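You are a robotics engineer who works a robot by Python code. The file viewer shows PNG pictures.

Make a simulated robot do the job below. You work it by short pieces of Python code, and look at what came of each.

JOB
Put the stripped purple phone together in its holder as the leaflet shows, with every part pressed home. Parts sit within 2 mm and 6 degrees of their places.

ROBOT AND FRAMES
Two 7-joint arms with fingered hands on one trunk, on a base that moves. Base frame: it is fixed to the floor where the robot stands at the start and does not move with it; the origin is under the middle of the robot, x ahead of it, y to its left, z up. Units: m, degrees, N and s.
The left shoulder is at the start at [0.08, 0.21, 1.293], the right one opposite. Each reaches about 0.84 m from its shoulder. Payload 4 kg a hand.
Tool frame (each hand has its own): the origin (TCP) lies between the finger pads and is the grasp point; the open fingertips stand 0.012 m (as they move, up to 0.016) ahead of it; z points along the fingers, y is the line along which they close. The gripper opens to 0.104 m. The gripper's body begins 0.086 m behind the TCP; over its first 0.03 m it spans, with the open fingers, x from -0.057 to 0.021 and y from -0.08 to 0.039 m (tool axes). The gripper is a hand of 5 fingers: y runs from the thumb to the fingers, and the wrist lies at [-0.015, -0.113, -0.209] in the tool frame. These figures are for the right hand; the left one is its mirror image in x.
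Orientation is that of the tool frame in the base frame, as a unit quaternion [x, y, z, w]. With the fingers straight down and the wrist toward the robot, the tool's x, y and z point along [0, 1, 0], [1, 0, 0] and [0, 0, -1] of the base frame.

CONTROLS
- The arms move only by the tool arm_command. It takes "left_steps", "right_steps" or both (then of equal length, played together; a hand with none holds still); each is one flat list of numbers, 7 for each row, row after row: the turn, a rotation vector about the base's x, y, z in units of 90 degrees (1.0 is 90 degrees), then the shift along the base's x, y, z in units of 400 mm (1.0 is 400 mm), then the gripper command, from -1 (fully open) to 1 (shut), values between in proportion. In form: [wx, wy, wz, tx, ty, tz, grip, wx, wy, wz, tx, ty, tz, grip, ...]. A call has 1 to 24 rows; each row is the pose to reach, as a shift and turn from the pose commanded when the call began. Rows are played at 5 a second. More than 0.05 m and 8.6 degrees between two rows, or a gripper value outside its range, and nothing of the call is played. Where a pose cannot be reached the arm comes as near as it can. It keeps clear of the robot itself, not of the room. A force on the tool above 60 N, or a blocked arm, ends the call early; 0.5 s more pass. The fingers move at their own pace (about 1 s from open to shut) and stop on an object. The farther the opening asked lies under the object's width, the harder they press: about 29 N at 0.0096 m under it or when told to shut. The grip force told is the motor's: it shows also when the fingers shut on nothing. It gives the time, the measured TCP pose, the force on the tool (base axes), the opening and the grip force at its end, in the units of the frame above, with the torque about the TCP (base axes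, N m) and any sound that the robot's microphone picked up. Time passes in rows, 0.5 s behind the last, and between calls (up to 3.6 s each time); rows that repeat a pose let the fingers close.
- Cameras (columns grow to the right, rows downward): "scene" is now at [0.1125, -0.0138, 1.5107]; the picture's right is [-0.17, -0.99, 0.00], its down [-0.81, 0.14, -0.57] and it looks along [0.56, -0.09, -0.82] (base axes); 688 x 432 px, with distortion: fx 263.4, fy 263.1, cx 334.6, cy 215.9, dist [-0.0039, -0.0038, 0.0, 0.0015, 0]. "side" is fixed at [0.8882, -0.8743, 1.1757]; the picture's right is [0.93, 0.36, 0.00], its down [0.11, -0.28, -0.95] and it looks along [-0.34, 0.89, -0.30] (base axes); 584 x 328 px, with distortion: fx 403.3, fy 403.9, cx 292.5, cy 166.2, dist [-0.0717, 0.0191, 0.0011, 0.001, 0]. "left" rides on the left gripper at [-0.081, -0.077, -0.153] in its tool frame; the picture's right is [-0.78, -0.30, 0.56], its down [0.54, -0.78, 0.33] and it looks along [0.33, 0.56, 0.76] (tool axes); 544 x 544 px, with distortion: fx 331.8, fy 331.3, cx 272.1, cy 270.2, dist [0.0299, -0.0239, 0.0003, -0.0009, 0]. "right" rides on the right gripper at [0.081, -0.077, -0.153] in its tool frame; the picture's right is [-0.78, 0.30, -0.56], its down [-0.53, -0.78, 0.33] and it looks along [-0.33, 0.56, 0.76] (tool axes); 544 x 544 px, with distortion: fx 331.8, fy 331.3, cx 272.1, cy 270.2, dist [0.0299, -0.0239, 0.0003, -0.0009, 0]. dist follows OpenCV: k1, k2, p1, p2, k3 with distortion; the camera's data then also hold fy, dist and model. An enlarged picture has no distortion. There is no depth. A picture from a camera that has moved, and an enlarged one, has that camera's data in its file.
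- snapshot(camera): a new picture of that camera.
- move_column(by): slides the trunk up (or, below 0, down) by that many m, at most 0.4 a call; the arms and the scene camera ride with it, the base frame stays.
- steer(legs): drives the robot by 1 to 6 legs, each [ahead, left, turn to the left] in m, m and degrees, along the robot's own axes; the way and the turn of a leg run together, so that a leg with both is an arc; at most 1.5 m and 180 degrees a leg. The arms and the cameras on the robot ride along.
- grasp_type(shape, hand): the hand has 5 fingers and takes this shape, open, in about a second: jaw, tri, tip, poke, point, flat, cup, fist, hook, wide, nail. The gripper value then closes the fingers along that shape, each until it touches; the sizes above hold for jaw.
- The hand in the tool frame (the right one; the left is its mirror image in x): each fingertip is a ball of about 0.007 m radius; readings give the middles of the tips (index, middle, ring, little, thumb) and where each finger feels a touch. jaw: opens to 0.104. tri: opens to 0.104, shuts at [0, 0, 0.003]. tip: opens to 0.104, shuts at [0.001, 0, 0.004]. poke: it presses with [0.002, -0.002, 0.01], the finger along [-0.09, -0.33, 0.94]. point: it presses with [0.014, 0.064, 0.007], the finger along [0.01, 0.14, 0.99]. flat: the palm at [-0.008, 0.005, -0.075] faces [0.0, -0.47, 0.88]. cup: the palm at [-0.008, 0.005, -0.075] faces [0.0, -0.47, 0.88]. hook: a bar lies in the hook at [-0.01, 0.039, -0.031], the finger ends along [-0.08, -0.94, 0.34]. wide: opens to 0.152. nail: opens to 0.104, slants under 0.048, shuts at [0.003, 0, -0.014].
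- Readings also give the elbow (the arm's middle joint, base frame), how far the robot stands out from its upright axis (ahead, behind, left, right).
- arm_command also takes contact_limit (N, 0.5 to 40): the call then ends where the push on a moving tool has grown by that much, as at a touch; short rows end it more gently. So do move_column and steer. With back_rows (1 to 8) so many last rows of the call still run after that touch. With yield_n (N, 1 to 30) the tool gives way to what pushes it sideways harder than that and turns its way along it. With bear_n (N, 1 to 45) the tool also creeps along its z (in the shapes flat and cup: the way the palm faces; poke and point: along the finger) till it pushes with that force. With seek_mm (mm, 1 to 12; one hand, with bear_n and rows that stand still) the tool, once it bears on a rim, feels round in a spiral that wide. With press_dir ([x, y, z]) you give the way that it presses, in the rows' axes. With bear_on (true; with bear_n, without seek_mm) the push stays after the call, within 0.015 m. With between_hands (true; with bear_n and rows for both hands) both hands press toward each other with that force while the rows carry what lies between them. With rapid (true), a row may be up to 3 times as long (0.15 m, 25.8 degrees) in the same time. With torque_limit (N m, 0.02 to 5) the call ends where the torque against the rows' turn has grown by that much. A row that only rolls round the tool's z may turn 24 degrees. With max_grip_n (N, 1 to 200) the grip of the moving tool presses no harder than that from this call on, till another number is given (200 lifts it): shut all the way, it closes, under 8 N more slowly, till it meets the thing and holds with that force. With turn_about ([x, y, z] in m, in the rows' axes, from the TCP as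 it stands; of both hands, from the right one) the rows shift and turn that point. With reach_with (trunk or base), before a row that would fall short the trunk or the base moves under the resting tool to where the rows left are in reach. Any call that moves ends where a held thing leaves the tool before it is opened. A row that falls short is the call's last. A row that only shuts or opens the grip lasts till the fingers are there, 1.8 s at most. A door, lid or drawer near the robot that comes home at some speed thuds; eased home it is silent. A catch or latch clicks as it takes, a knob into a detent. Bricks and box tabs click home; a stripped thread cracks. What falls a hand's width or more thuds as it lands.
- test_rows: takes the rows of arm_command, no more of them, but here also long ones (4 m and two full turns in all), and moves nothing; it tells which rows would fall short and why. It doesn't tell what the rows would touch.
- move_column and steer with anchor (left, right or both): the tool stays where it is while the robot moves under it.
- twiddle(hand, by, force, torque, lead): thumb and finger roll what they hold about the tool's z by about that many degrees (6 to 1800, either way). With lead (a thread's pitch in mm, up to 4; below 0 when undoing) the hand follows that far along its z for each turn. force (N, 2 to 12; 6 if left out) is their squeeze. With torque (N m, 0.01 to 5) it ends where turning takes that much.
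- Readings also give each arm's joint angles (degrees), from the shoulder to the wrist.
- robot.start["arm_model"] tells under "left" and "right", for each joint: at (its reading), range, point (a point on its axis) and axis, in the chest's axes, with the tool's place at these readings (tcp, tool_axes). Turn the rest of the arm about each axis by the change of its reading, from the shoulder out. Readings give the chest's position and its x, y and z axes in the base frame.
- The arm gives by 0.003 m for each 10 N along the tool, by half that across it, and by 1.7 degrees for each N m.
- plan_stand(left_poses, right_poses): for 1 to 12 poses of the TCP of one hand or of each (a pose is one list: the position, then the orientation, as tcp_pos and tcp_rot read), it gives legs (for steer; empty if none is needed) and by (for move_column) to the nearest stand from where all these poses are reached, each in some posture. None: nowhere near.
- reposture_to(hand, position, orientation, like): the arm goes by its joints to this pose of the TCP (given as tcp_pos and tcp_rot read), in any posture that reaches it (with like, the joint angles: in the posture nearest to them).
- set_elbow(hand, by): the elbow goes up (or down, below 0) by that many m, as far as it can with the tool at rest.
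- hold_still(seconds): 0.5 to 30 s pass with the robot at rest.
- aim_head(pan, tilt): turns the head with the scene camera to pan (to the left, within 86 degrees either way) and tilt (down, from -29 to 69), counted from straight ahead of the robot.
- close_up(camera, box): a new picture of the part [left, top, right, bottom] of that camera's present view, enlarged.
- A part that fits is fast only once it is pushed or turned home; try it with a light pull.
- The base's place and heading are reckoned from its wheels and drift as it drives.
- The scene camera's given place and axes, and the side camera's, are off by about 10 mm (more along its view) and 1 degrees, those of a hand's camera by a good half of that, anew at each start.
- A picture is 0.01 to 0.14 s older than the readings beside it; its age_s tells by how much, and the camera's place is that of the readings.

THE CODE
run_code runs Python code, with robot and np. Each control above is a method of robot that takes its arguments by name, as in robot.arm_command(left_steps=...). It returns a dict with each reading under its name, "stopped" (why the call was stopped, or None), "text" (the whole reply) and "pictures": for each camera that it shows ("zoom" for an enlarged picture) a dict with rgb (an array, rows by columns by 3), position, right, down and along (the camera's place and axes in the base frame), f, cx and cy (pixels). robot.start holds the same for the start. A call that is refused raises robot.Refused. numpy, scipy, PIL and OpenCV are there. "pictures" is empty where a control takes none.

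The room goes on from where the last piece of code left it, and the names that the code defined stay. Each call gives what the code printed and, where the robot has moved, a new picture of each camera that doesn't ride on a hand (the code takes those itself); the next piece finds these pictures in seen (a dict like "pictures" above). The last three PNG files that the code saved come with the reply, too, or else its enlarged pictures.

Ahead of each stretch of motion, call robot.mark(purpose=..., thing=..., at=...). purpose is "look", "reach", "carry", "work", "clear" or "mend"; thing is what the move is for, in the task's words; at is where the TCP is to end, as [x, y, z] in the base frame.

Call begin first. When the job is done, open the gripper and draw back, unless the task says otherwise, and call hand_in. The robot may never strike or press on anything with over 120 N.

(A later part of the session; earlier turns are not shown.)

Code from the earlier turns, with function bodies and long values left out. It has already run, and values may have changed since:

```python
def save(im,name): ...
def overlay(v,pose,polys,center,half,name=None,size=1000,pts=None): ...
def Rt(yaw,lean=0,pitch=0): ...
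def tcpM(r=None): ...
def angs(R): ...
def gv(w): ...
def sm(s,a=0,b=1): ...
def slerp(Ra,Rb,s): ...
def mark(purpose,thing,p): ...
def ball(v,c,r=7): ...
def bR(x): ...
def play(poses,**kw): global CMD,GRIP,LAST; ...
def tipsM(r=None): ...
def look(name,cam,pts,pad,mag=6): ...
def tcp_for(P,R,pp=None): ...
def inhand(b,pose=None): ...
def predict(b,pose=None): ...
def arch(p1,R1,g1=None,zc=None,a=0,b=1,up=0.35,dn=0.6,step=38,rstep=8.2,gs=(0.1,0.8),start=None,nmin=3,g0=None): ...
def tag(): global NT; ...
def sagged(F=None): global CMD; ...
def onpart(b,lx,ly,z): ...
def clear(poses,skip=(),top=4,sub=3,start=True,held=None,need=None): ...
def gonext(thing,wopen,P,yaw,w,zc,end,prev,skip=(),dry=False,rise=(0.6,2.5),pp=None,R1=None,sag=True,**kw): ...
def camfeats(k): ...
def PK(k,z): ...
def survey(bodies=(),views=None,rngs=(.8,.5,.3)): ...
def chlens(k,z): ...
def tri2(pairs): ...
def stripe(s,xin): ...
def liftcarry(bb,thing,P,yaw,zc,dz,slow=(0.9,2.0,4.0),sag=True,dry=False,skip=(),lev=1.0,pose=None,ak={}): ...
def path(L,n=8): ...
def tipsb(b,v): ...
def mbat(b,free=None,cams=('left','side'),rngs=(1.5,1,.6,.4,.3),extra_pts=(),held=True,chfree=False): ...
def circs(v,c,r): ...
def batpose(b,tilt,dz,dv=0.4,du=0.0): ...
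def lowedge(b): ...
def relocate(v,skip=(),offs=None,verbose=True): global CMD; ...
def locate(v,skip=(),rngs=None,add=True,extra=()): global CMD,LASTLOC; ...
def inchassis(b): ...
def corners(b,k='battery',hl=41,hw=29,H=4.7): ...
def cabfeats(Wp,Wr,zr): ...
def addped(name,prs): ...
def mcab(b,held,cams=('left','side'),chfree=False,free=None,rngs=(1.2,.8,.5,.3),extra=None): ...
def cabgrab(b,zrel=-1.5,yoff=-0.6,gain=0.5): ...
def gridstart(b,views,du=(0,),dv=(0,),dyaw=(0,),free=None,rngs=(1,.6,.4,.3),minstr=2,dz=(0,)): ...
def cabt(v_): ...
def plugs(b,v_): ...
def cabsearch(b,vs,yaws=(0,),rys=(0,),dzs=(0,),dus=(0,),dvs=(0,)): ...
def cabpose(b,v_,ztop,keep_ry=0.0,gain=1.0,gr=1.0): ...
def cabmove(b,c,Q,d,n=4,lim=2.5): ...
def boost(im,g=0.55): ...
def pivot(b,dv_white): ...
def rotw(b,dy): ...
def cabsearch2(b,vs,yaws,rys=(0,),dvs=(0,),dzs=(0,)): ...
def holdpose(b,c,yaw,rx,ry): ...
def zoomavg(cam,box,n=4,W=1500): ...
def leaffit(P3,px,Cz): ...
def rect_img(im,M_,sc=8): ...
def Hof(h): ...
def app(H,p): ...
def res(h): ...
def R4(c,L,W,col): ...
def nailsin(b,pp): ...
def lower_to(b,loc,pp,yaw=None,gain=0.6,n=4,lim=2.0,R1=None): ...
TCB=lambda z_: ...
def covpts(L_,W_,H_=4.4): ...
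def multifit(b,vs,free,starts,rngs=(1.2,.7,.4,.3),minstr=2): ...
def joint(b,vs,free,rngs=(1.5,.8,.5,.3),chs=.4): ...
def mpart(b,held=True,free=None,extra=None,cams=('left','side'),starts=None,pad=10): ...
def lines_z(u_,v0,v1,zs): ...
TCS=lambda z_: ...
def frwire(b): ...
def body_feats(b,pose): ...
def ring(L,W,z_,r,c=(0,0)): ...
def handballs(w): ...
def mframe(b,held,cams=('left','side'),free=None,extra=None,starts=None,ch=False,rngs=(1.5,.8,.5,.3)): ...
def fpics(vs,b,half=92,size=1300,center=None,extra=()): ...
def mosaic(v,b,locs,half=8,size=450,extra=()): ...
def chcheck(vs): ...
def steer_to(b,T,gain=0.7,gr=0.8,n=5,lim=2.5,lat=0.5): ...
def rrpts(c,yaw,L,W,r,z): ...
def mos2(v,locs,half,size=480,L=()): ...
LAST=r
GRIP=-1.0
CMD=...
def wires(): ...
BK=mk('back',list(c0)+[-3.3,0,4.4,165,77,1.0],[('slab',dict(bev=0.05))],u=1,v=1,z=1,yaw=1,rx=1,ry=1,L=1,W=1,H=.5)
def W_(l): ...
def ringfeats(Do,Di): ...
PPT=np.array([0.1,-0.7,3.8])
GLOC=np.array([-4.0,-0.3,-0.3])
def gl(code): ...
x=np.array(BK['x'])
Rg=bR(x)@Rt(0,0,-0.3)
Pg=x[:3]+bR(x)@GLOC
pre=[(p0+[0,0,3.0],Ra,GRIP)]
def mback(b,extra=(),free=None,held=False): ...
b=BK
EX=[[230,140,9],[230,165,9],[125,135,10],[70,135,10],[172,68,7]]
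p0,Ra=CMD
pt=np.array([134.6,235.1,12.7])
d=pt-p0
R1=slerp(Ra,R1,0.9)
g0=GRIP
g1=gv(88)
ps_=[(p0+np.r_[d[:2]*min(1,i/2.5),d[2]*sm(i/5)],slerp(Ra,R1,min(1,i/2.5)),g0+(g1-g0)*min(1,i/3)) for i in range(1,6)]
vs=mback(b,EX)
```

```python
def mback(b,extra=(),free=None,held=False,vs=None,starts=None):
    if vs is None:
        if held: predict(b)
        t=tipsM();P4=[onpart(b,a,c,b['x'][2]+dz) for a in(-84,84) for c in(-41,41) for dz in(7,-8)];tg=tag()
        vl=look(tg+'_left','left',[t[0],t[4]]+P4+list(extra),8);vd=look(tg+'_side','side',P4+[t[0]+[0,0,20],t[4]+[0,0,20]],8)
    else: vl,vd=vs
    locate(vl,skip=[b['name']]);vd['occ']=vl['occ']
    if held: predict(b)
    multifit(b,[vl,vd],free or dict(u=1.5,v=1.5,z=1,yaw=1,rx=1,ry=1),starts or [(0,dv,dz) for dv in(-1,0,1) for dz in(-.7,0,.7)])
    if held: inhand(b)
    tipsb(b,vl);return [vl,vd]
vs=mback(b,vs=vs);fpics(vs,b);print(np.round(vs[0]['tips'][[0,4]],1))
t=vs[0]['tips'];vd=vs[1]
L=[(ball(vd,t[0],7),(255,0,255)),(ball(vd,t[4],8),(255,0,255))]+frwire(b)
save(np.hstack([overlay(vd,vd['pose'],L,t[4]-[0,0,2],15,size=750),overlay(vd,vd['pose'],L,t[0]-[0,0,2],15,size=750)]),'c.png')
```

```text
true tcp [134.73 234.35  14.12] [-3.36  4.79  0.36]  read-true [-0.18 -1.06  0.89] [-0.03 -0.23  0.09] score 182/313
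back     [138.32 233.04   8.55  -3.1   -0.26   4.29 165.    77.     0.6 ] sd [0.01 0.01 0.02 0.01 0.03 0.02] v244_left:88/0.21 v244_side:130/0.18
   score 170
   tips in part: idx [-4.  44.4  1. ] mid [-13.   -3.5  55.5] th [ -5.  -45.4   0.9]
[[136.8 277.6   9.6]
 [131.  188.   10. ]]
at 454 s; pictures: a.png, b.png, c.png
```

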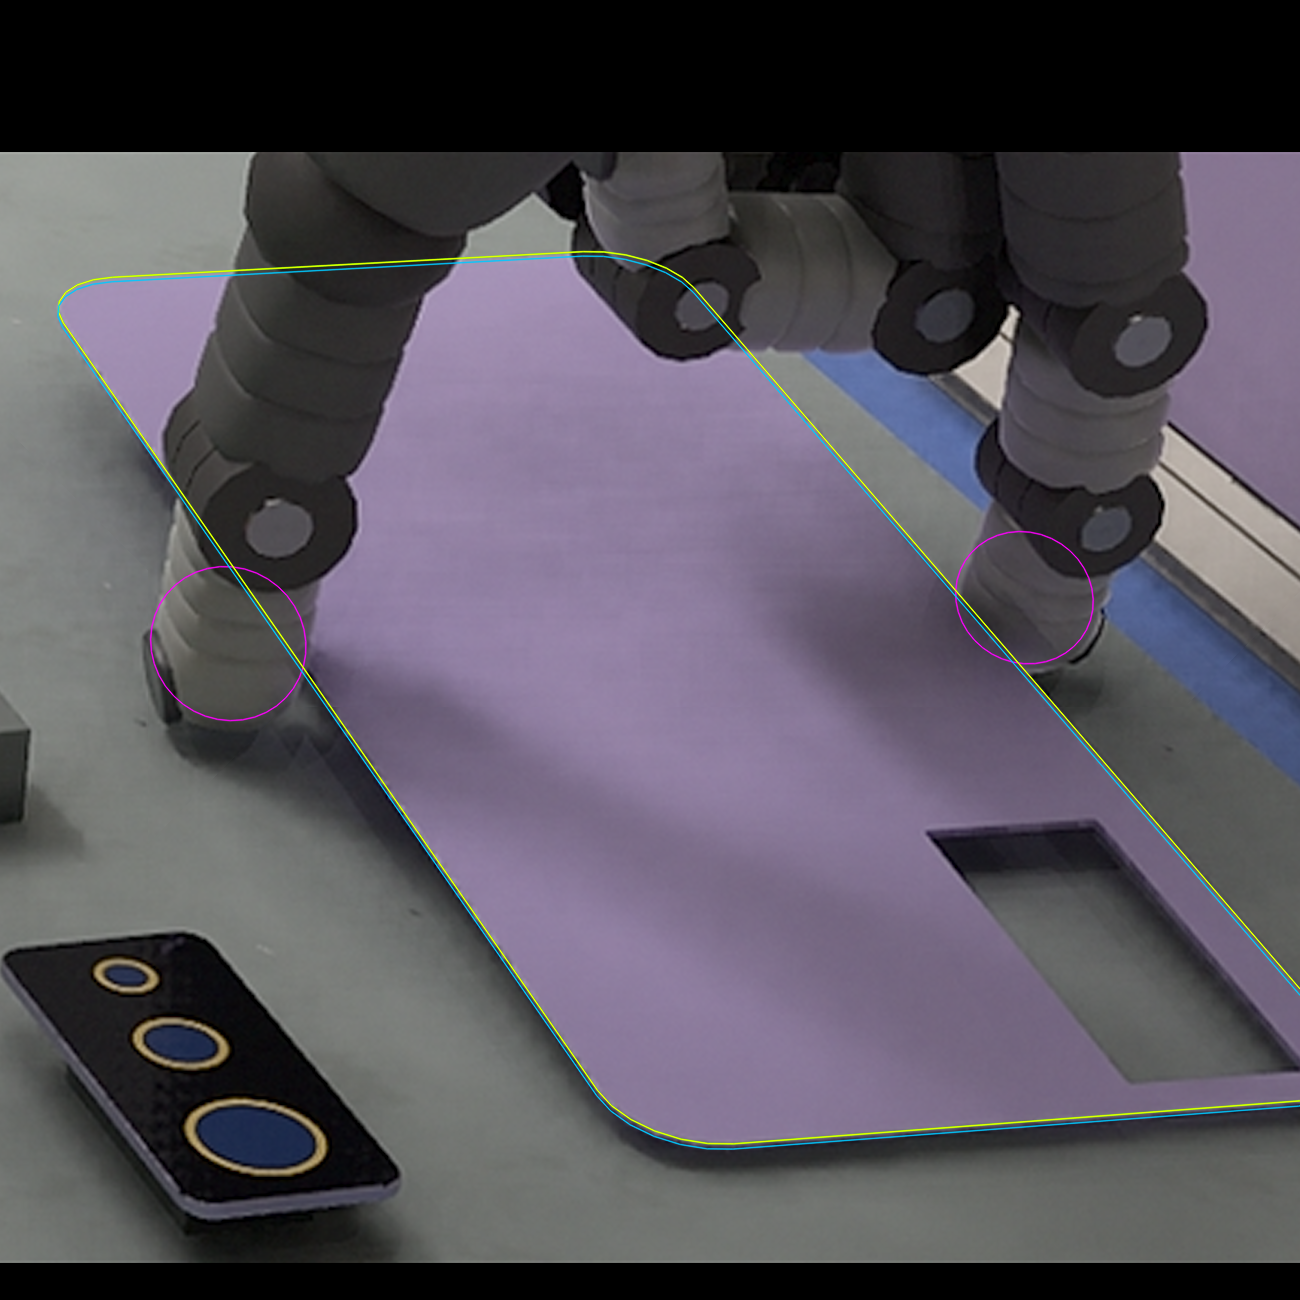

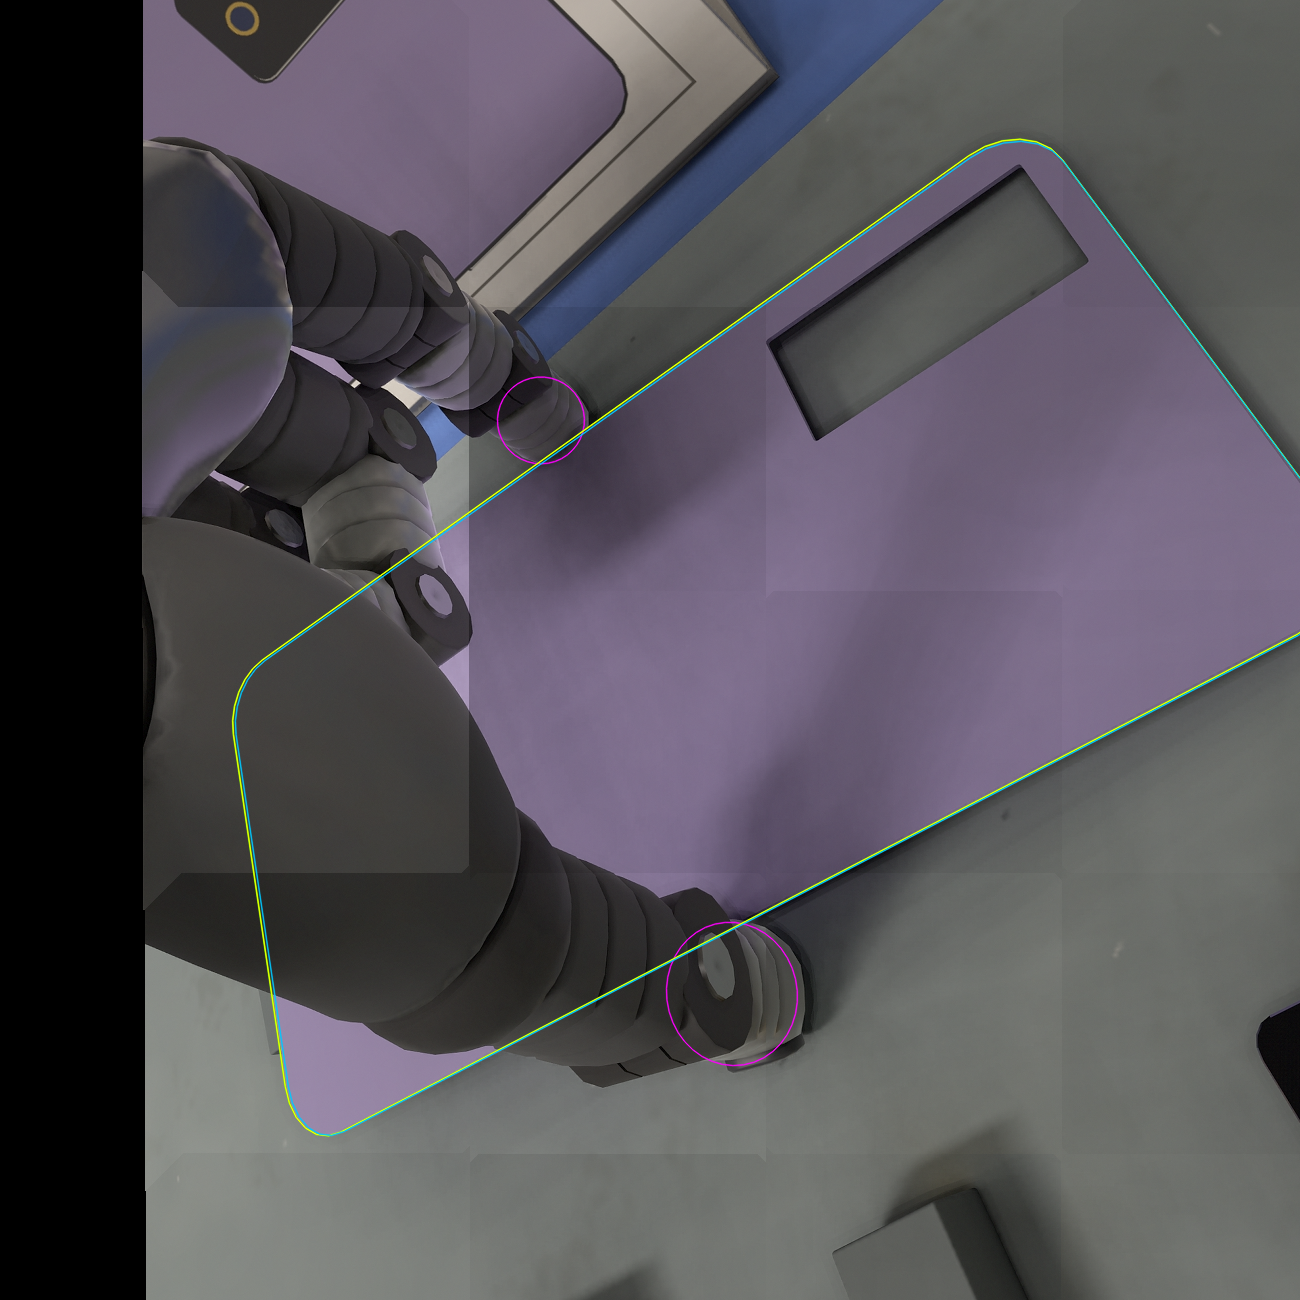

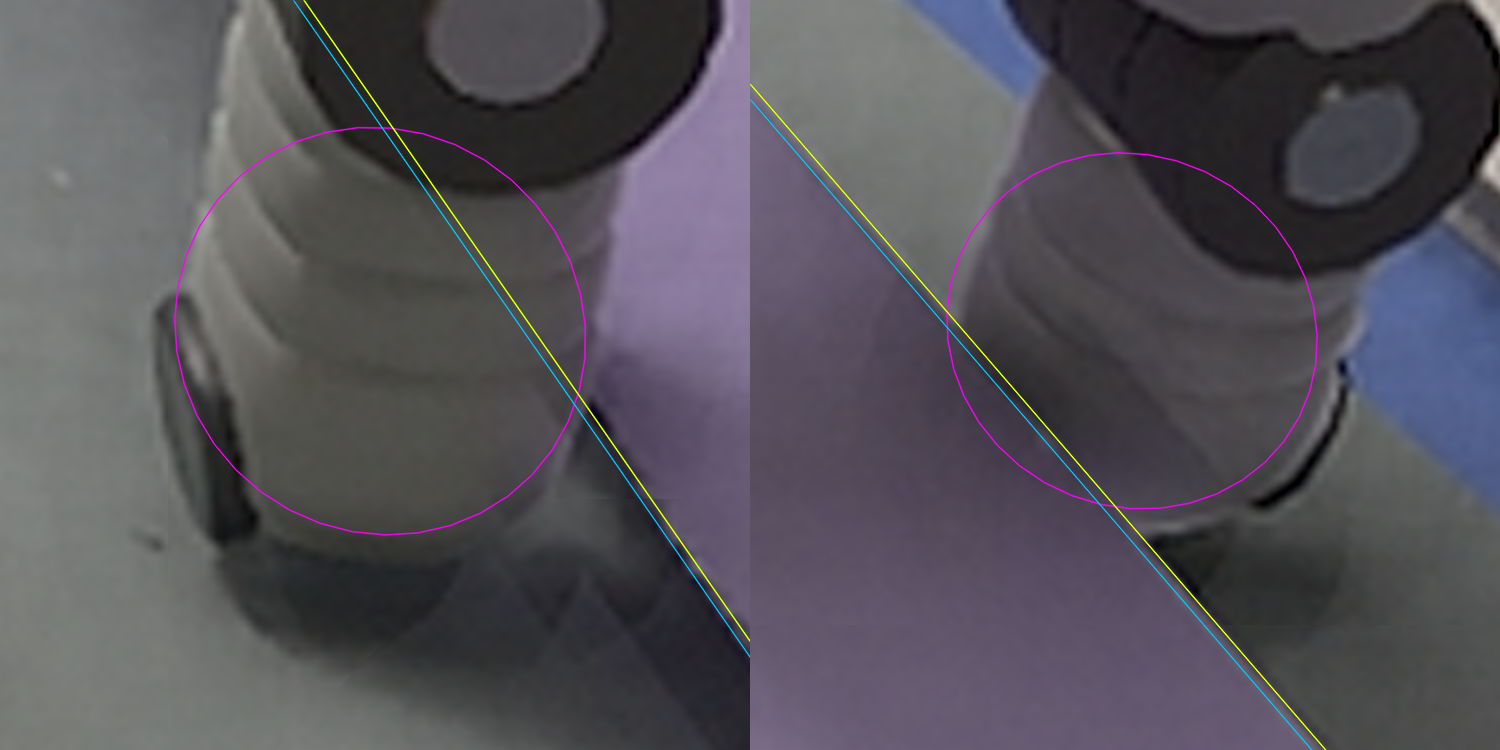

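```python
p0,Ra=CMD
r=play([(p0-[0,0,0.7],Ra,GRIP),(p0-[0,0,0.7],Ra,1.0),(p0-[0,0,0.7],Ra,1.0),(p0-[0,0,0.7],Ra,1.0)],max_grip_n=6)
vs=mback(b,EX);inhand(b);fpics(vs,b);print(np.round(vs[0]['tips'][[0,4]],1))
t=vs[0]['tips'];vd=vs[1]
L=[(ball(vd,t[0],7),(255,0,255)),(ball(vd,t[4],8),(255,0,255))]+frwire(b)
save(np.hstack([overlay(vd,vd['pose'],L,t[4]-[0,0,2],15,size=750),overlay(vd,vd['pose'],L,t[0]-[0,0,2],15,size=750)]),'c.png')
```

```text
t=455.5 stop: None | tcp [134.44 233.48  15.1 ] ang [-3.39  4.56  0.45] F [0.1 0.  1.8] w 70.4 gf 5.5 idx [ 0.5 41.6  4.5] th [ -0.9 -45.4   2.6]
   > left_mean force: [0.18, -0.22, 1.74]
   > left_touch: [[0.0, 0.0372, 0.0052], -, -, -, [-0.0009, -0.0398, 0.0037]]
   > left joints allow a turn about the tool's z of: [80.0, -40.0]
    err [-0.29 -0.87  1.69] [ 0.08 -0.23 -0.04]
   true tcp [134.59 234.61  14.41] [-3.35  4.75  0.53]  read-true [-0.15 -1.13  0.69] [-0.05 -0.2  -0.08] score 181/304
back     [138.46 233.44   8.48  -3.27  -0.16   4.65 165.    77.     0.6 ] sd [0.01 0.02 0.03 0.02 0.03 0.03] v245_left:76/0.43 v245_side:129/0.23
   score 130
   tips in part: idx [-4.9 42.6  1.6] mid [-13.3  -3.8  60.2] th [ -3.6 -44.4   2.4]
   in hand [-4.41 -0.99  5.57]
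[[136.2 276.2  10.3]
 [132.6 189.3  11.3]]
at 456 s; pictures: scene, side, a.png, b.png, c.png
```

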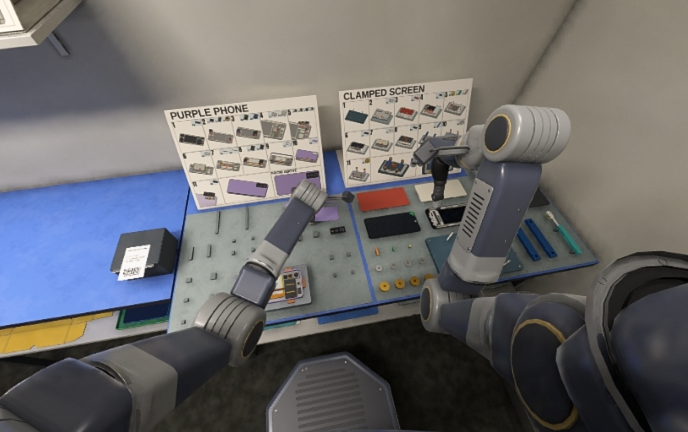

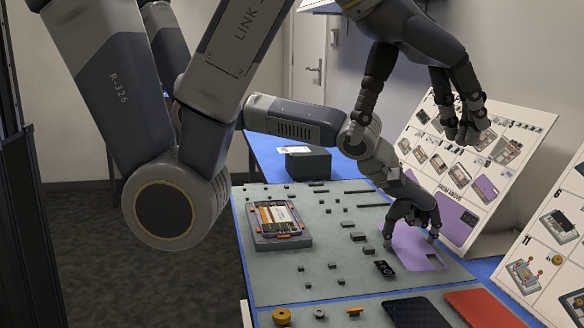

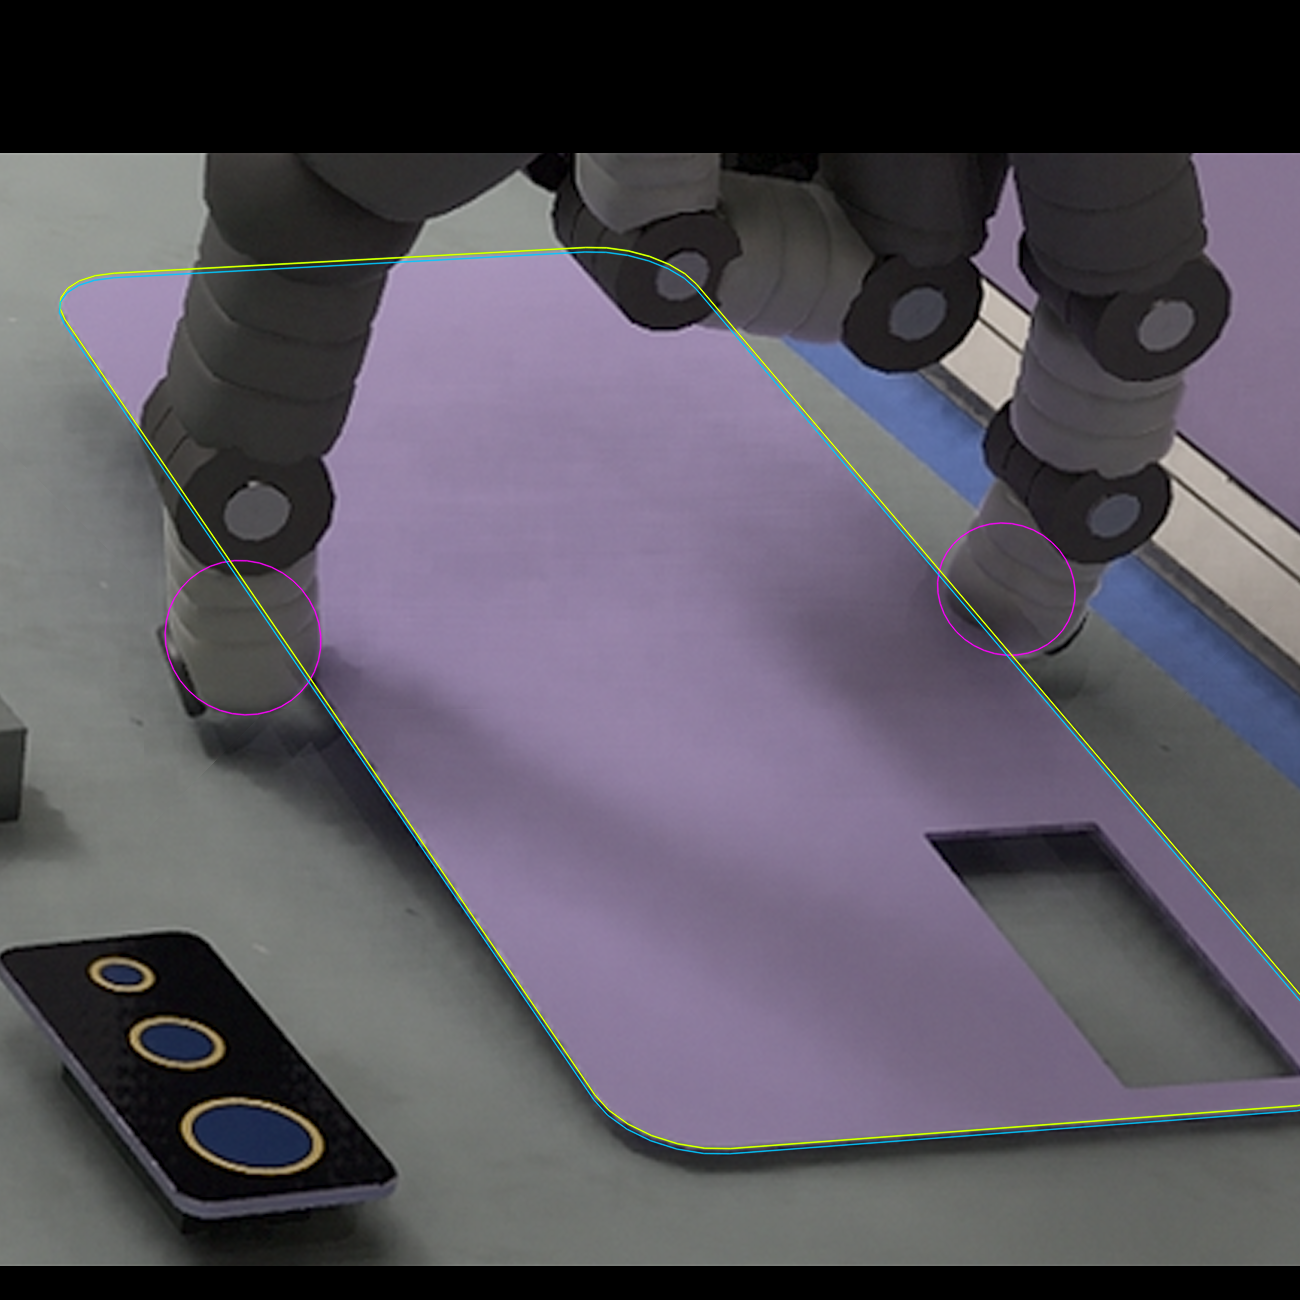

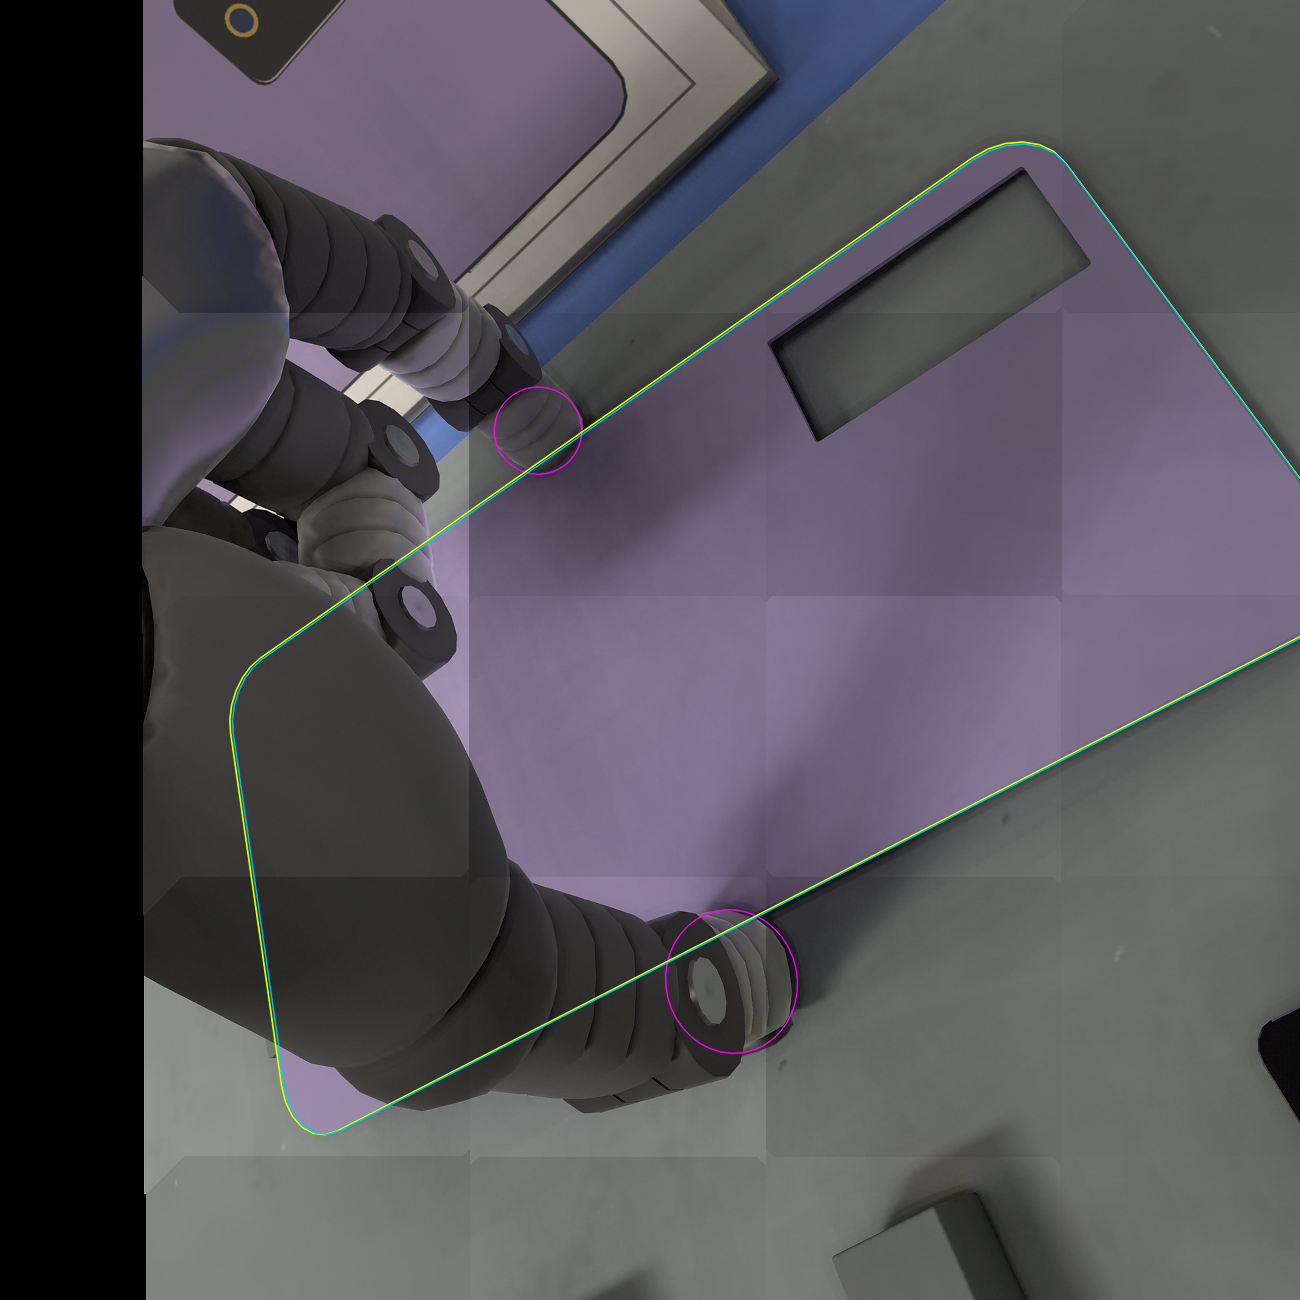

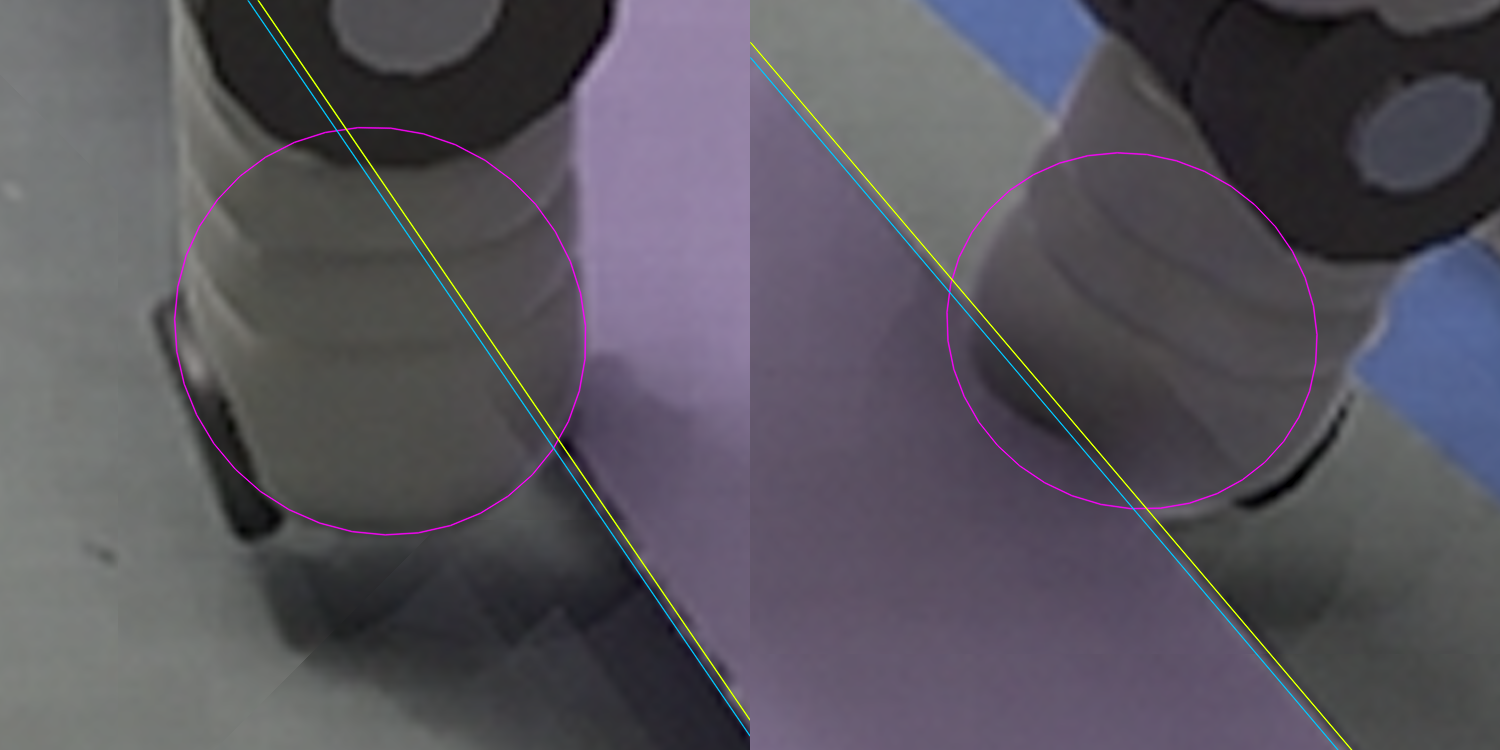

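```python
sagged();p0,Ra=CMD
g1=gv(83)
r=play([(p0,Ra,g1)])
CMD=(p0,Ra)
d=np.array([-3.0,0.1,0])
r=play([(p0+d*min(1,i/2)-[0,0,0.1+0.6*i],Ra,g1) for i in range(1,7)],contact_limit=2.0)
vs=mback(b,EX);print(np.round(vs[0]['tips'][[0,4]],1))
def tippics(vs,b):
    t=vs[0]['tips'];vd=vs[1]
    L=[(ball(vd,t[0],7),(255,0,255)),(ball(vd,t[4],8),(255,0,255))]+frwire(b)
    save(np.hstack([overlay(vd,vd['pose'],L,t[4]-[0,0,2],15,size=750),overlay(vd,vd['pose'],L,t[0]-[0,0,2],15,size=750)]),'c.png')
tippics(vs,b)
```

```text
t=456.8 stop: None | tcp [133.89 234.81  13.  ] ang [-3.4   4.6   0.29] F [ 0.2  0.5 -0.9] w 80.8 gf 0.0 idx [ 1.3 49.3  4.2] th [ -0.9 -48.9   2.2]
   > left_mean force: [-0.08, 0.12, 0.77]
   > left joints allow a turn about the tool's z of: [80.0, -40.0]
    err [-0.68  0.21 -0.87] [-0.25 -0.14 -0.03]
t=458.2 stop: None | tcp [132.53 233.68  11.3 ] ang [-3.4   4.6   0.29] F [0.5 0.5 1.5] w 80.8 gf 0.1 idx [ 1.3 49.3  4.2] th [ -0.4 -49.8   3.2]
   > left_touch: [-, -, -, -, [-0.0024, -0.0551, 0.0094]]
   > left joints allow a turn about the tool's z of: [80.0, -40.0]
    err [ 0.96 -1.03  1.13] [-0.25 -0.14 -0.03]
   true tcp [131.54 235.25  11.26] [-3.35  4.74  0.44]  read-true [ 0.99 -1.57  0.04] [-0.05 -0.14 -0.15] score 173/289
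back     [138.34 233.03   8.48  -3.37  -0.27   4.71 165.    77.     0.6 ] sd [0.01 0.02 0.03 0.02 0.04 0.03] v246_left:74/0.51 v246_side:129/0.25
   score 138
   tips in part: idx [-8.5 51.1 -1.4] mid [-16.1  -2.9  48.8] th [ -6.7 -48.   -1.6]
[[132.8 284.6   7.6]
 [128.7 185.6   7.7]]
at 458 s; pictures: scene, side, c.png
```

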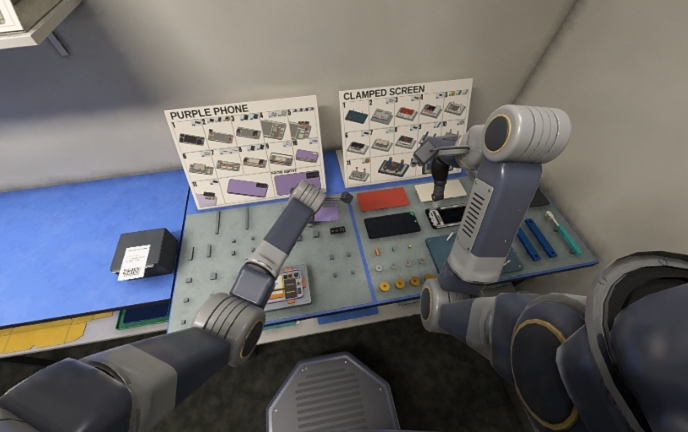

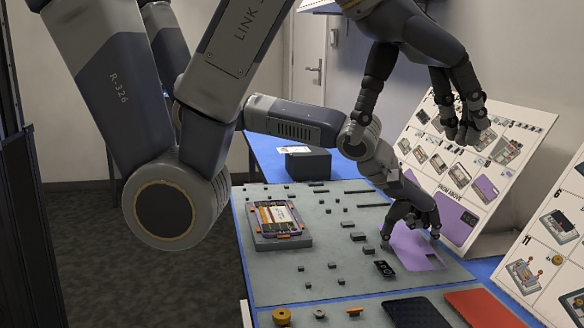

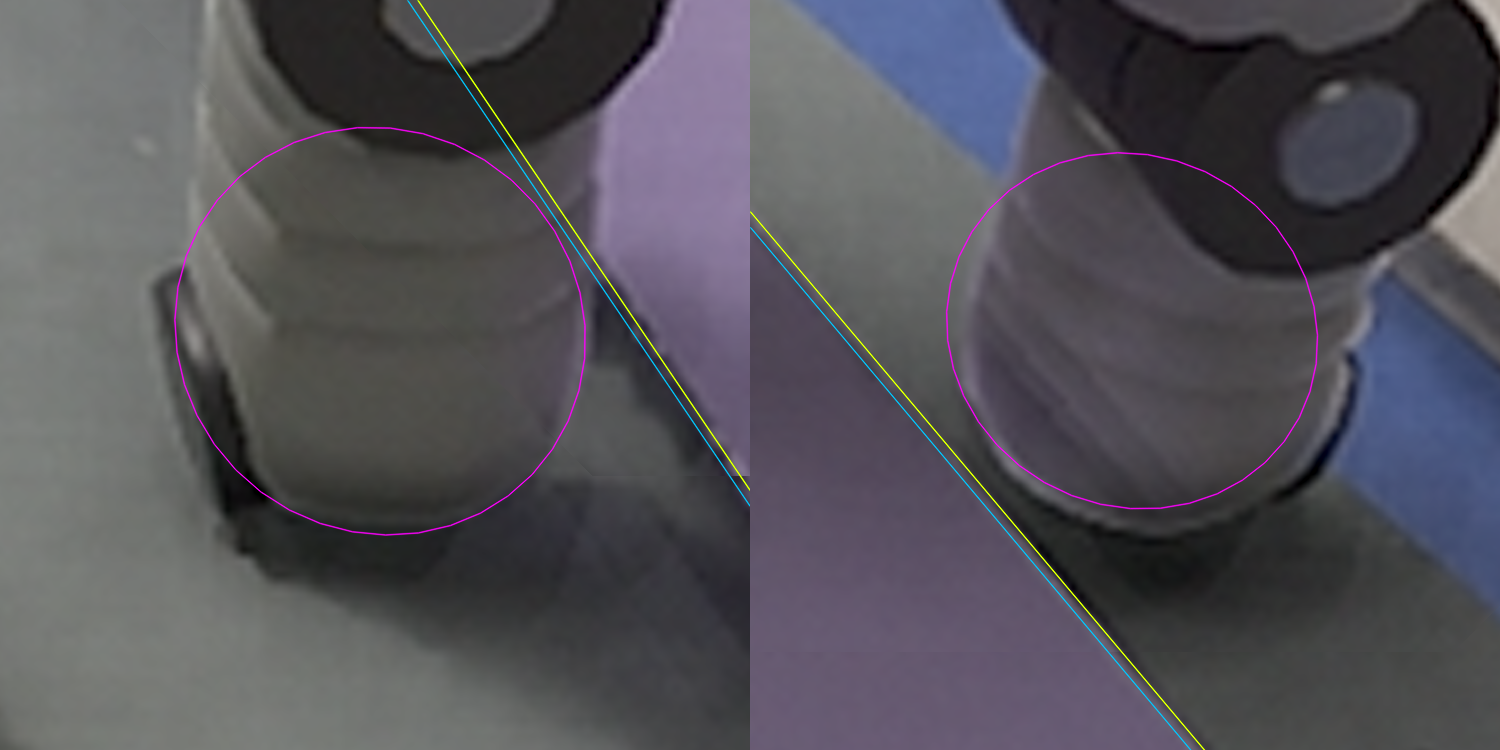

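```python
p0,Ra=CMD
r=play([(p0+[0,-0.5,0.3],Ra,1.0)]*3,max_grip_n=5)
vs=mback(b,EX);inhand(b);print(np.round(vs[0]['tips'][[0,4]],1));fpics(vs,b);tippics(vs,b)
```

```text
t=459.7 stop: None | tcp [131.81 232.24  11.2 ] ang [-3.4   4.6   0.29] F [-0.3  0.1  3. ] w 72.7 gf 4.9 idx [-0.1 42.   4.4] th [  0.2 -45.6   2.6]
   > left_mean force: [-0.59, -0.09, 3.03]
   > left_touch: [[-0.0011, 0.0397, 0.0043], -, -, -, [-0.001, -0.0427, 0.0035]]
   > left joints allow a turn about the tool's z of: [80.0, -40.0]
    err [ 0.27 -2.51 -0.36] [-0.15 -0.13 -0.04]
   true tcp [131.3  234.03  12.1 ] [-3.34  4.75  0.6 ]  read-true [ 0.51 -1.79 -0.9 ] [-0.06 -0.15 -0.3 ] score 169/294
back     [138.55 233.07   9.85  -3.51  -0.06   5.68 165.    77.     0.6 ] sd [0.01 0.02 0.04 0.02 0.05 0.03] v247_left:74/0.18 v247_side:125/0.19
   score 153
   tips in part: idx [-7.4 42.6 -2.4] mid [-17.2  -4.9  54.9] th [ -7.5 -45.1  -1.6]
   in hand [-7.45 -0.55  1.63]
[[133.5 276.    8.1]
 [128.2 188.6   9.1]]
at 460 s; pictures: scene, side, a.png, b.png, c.png
```

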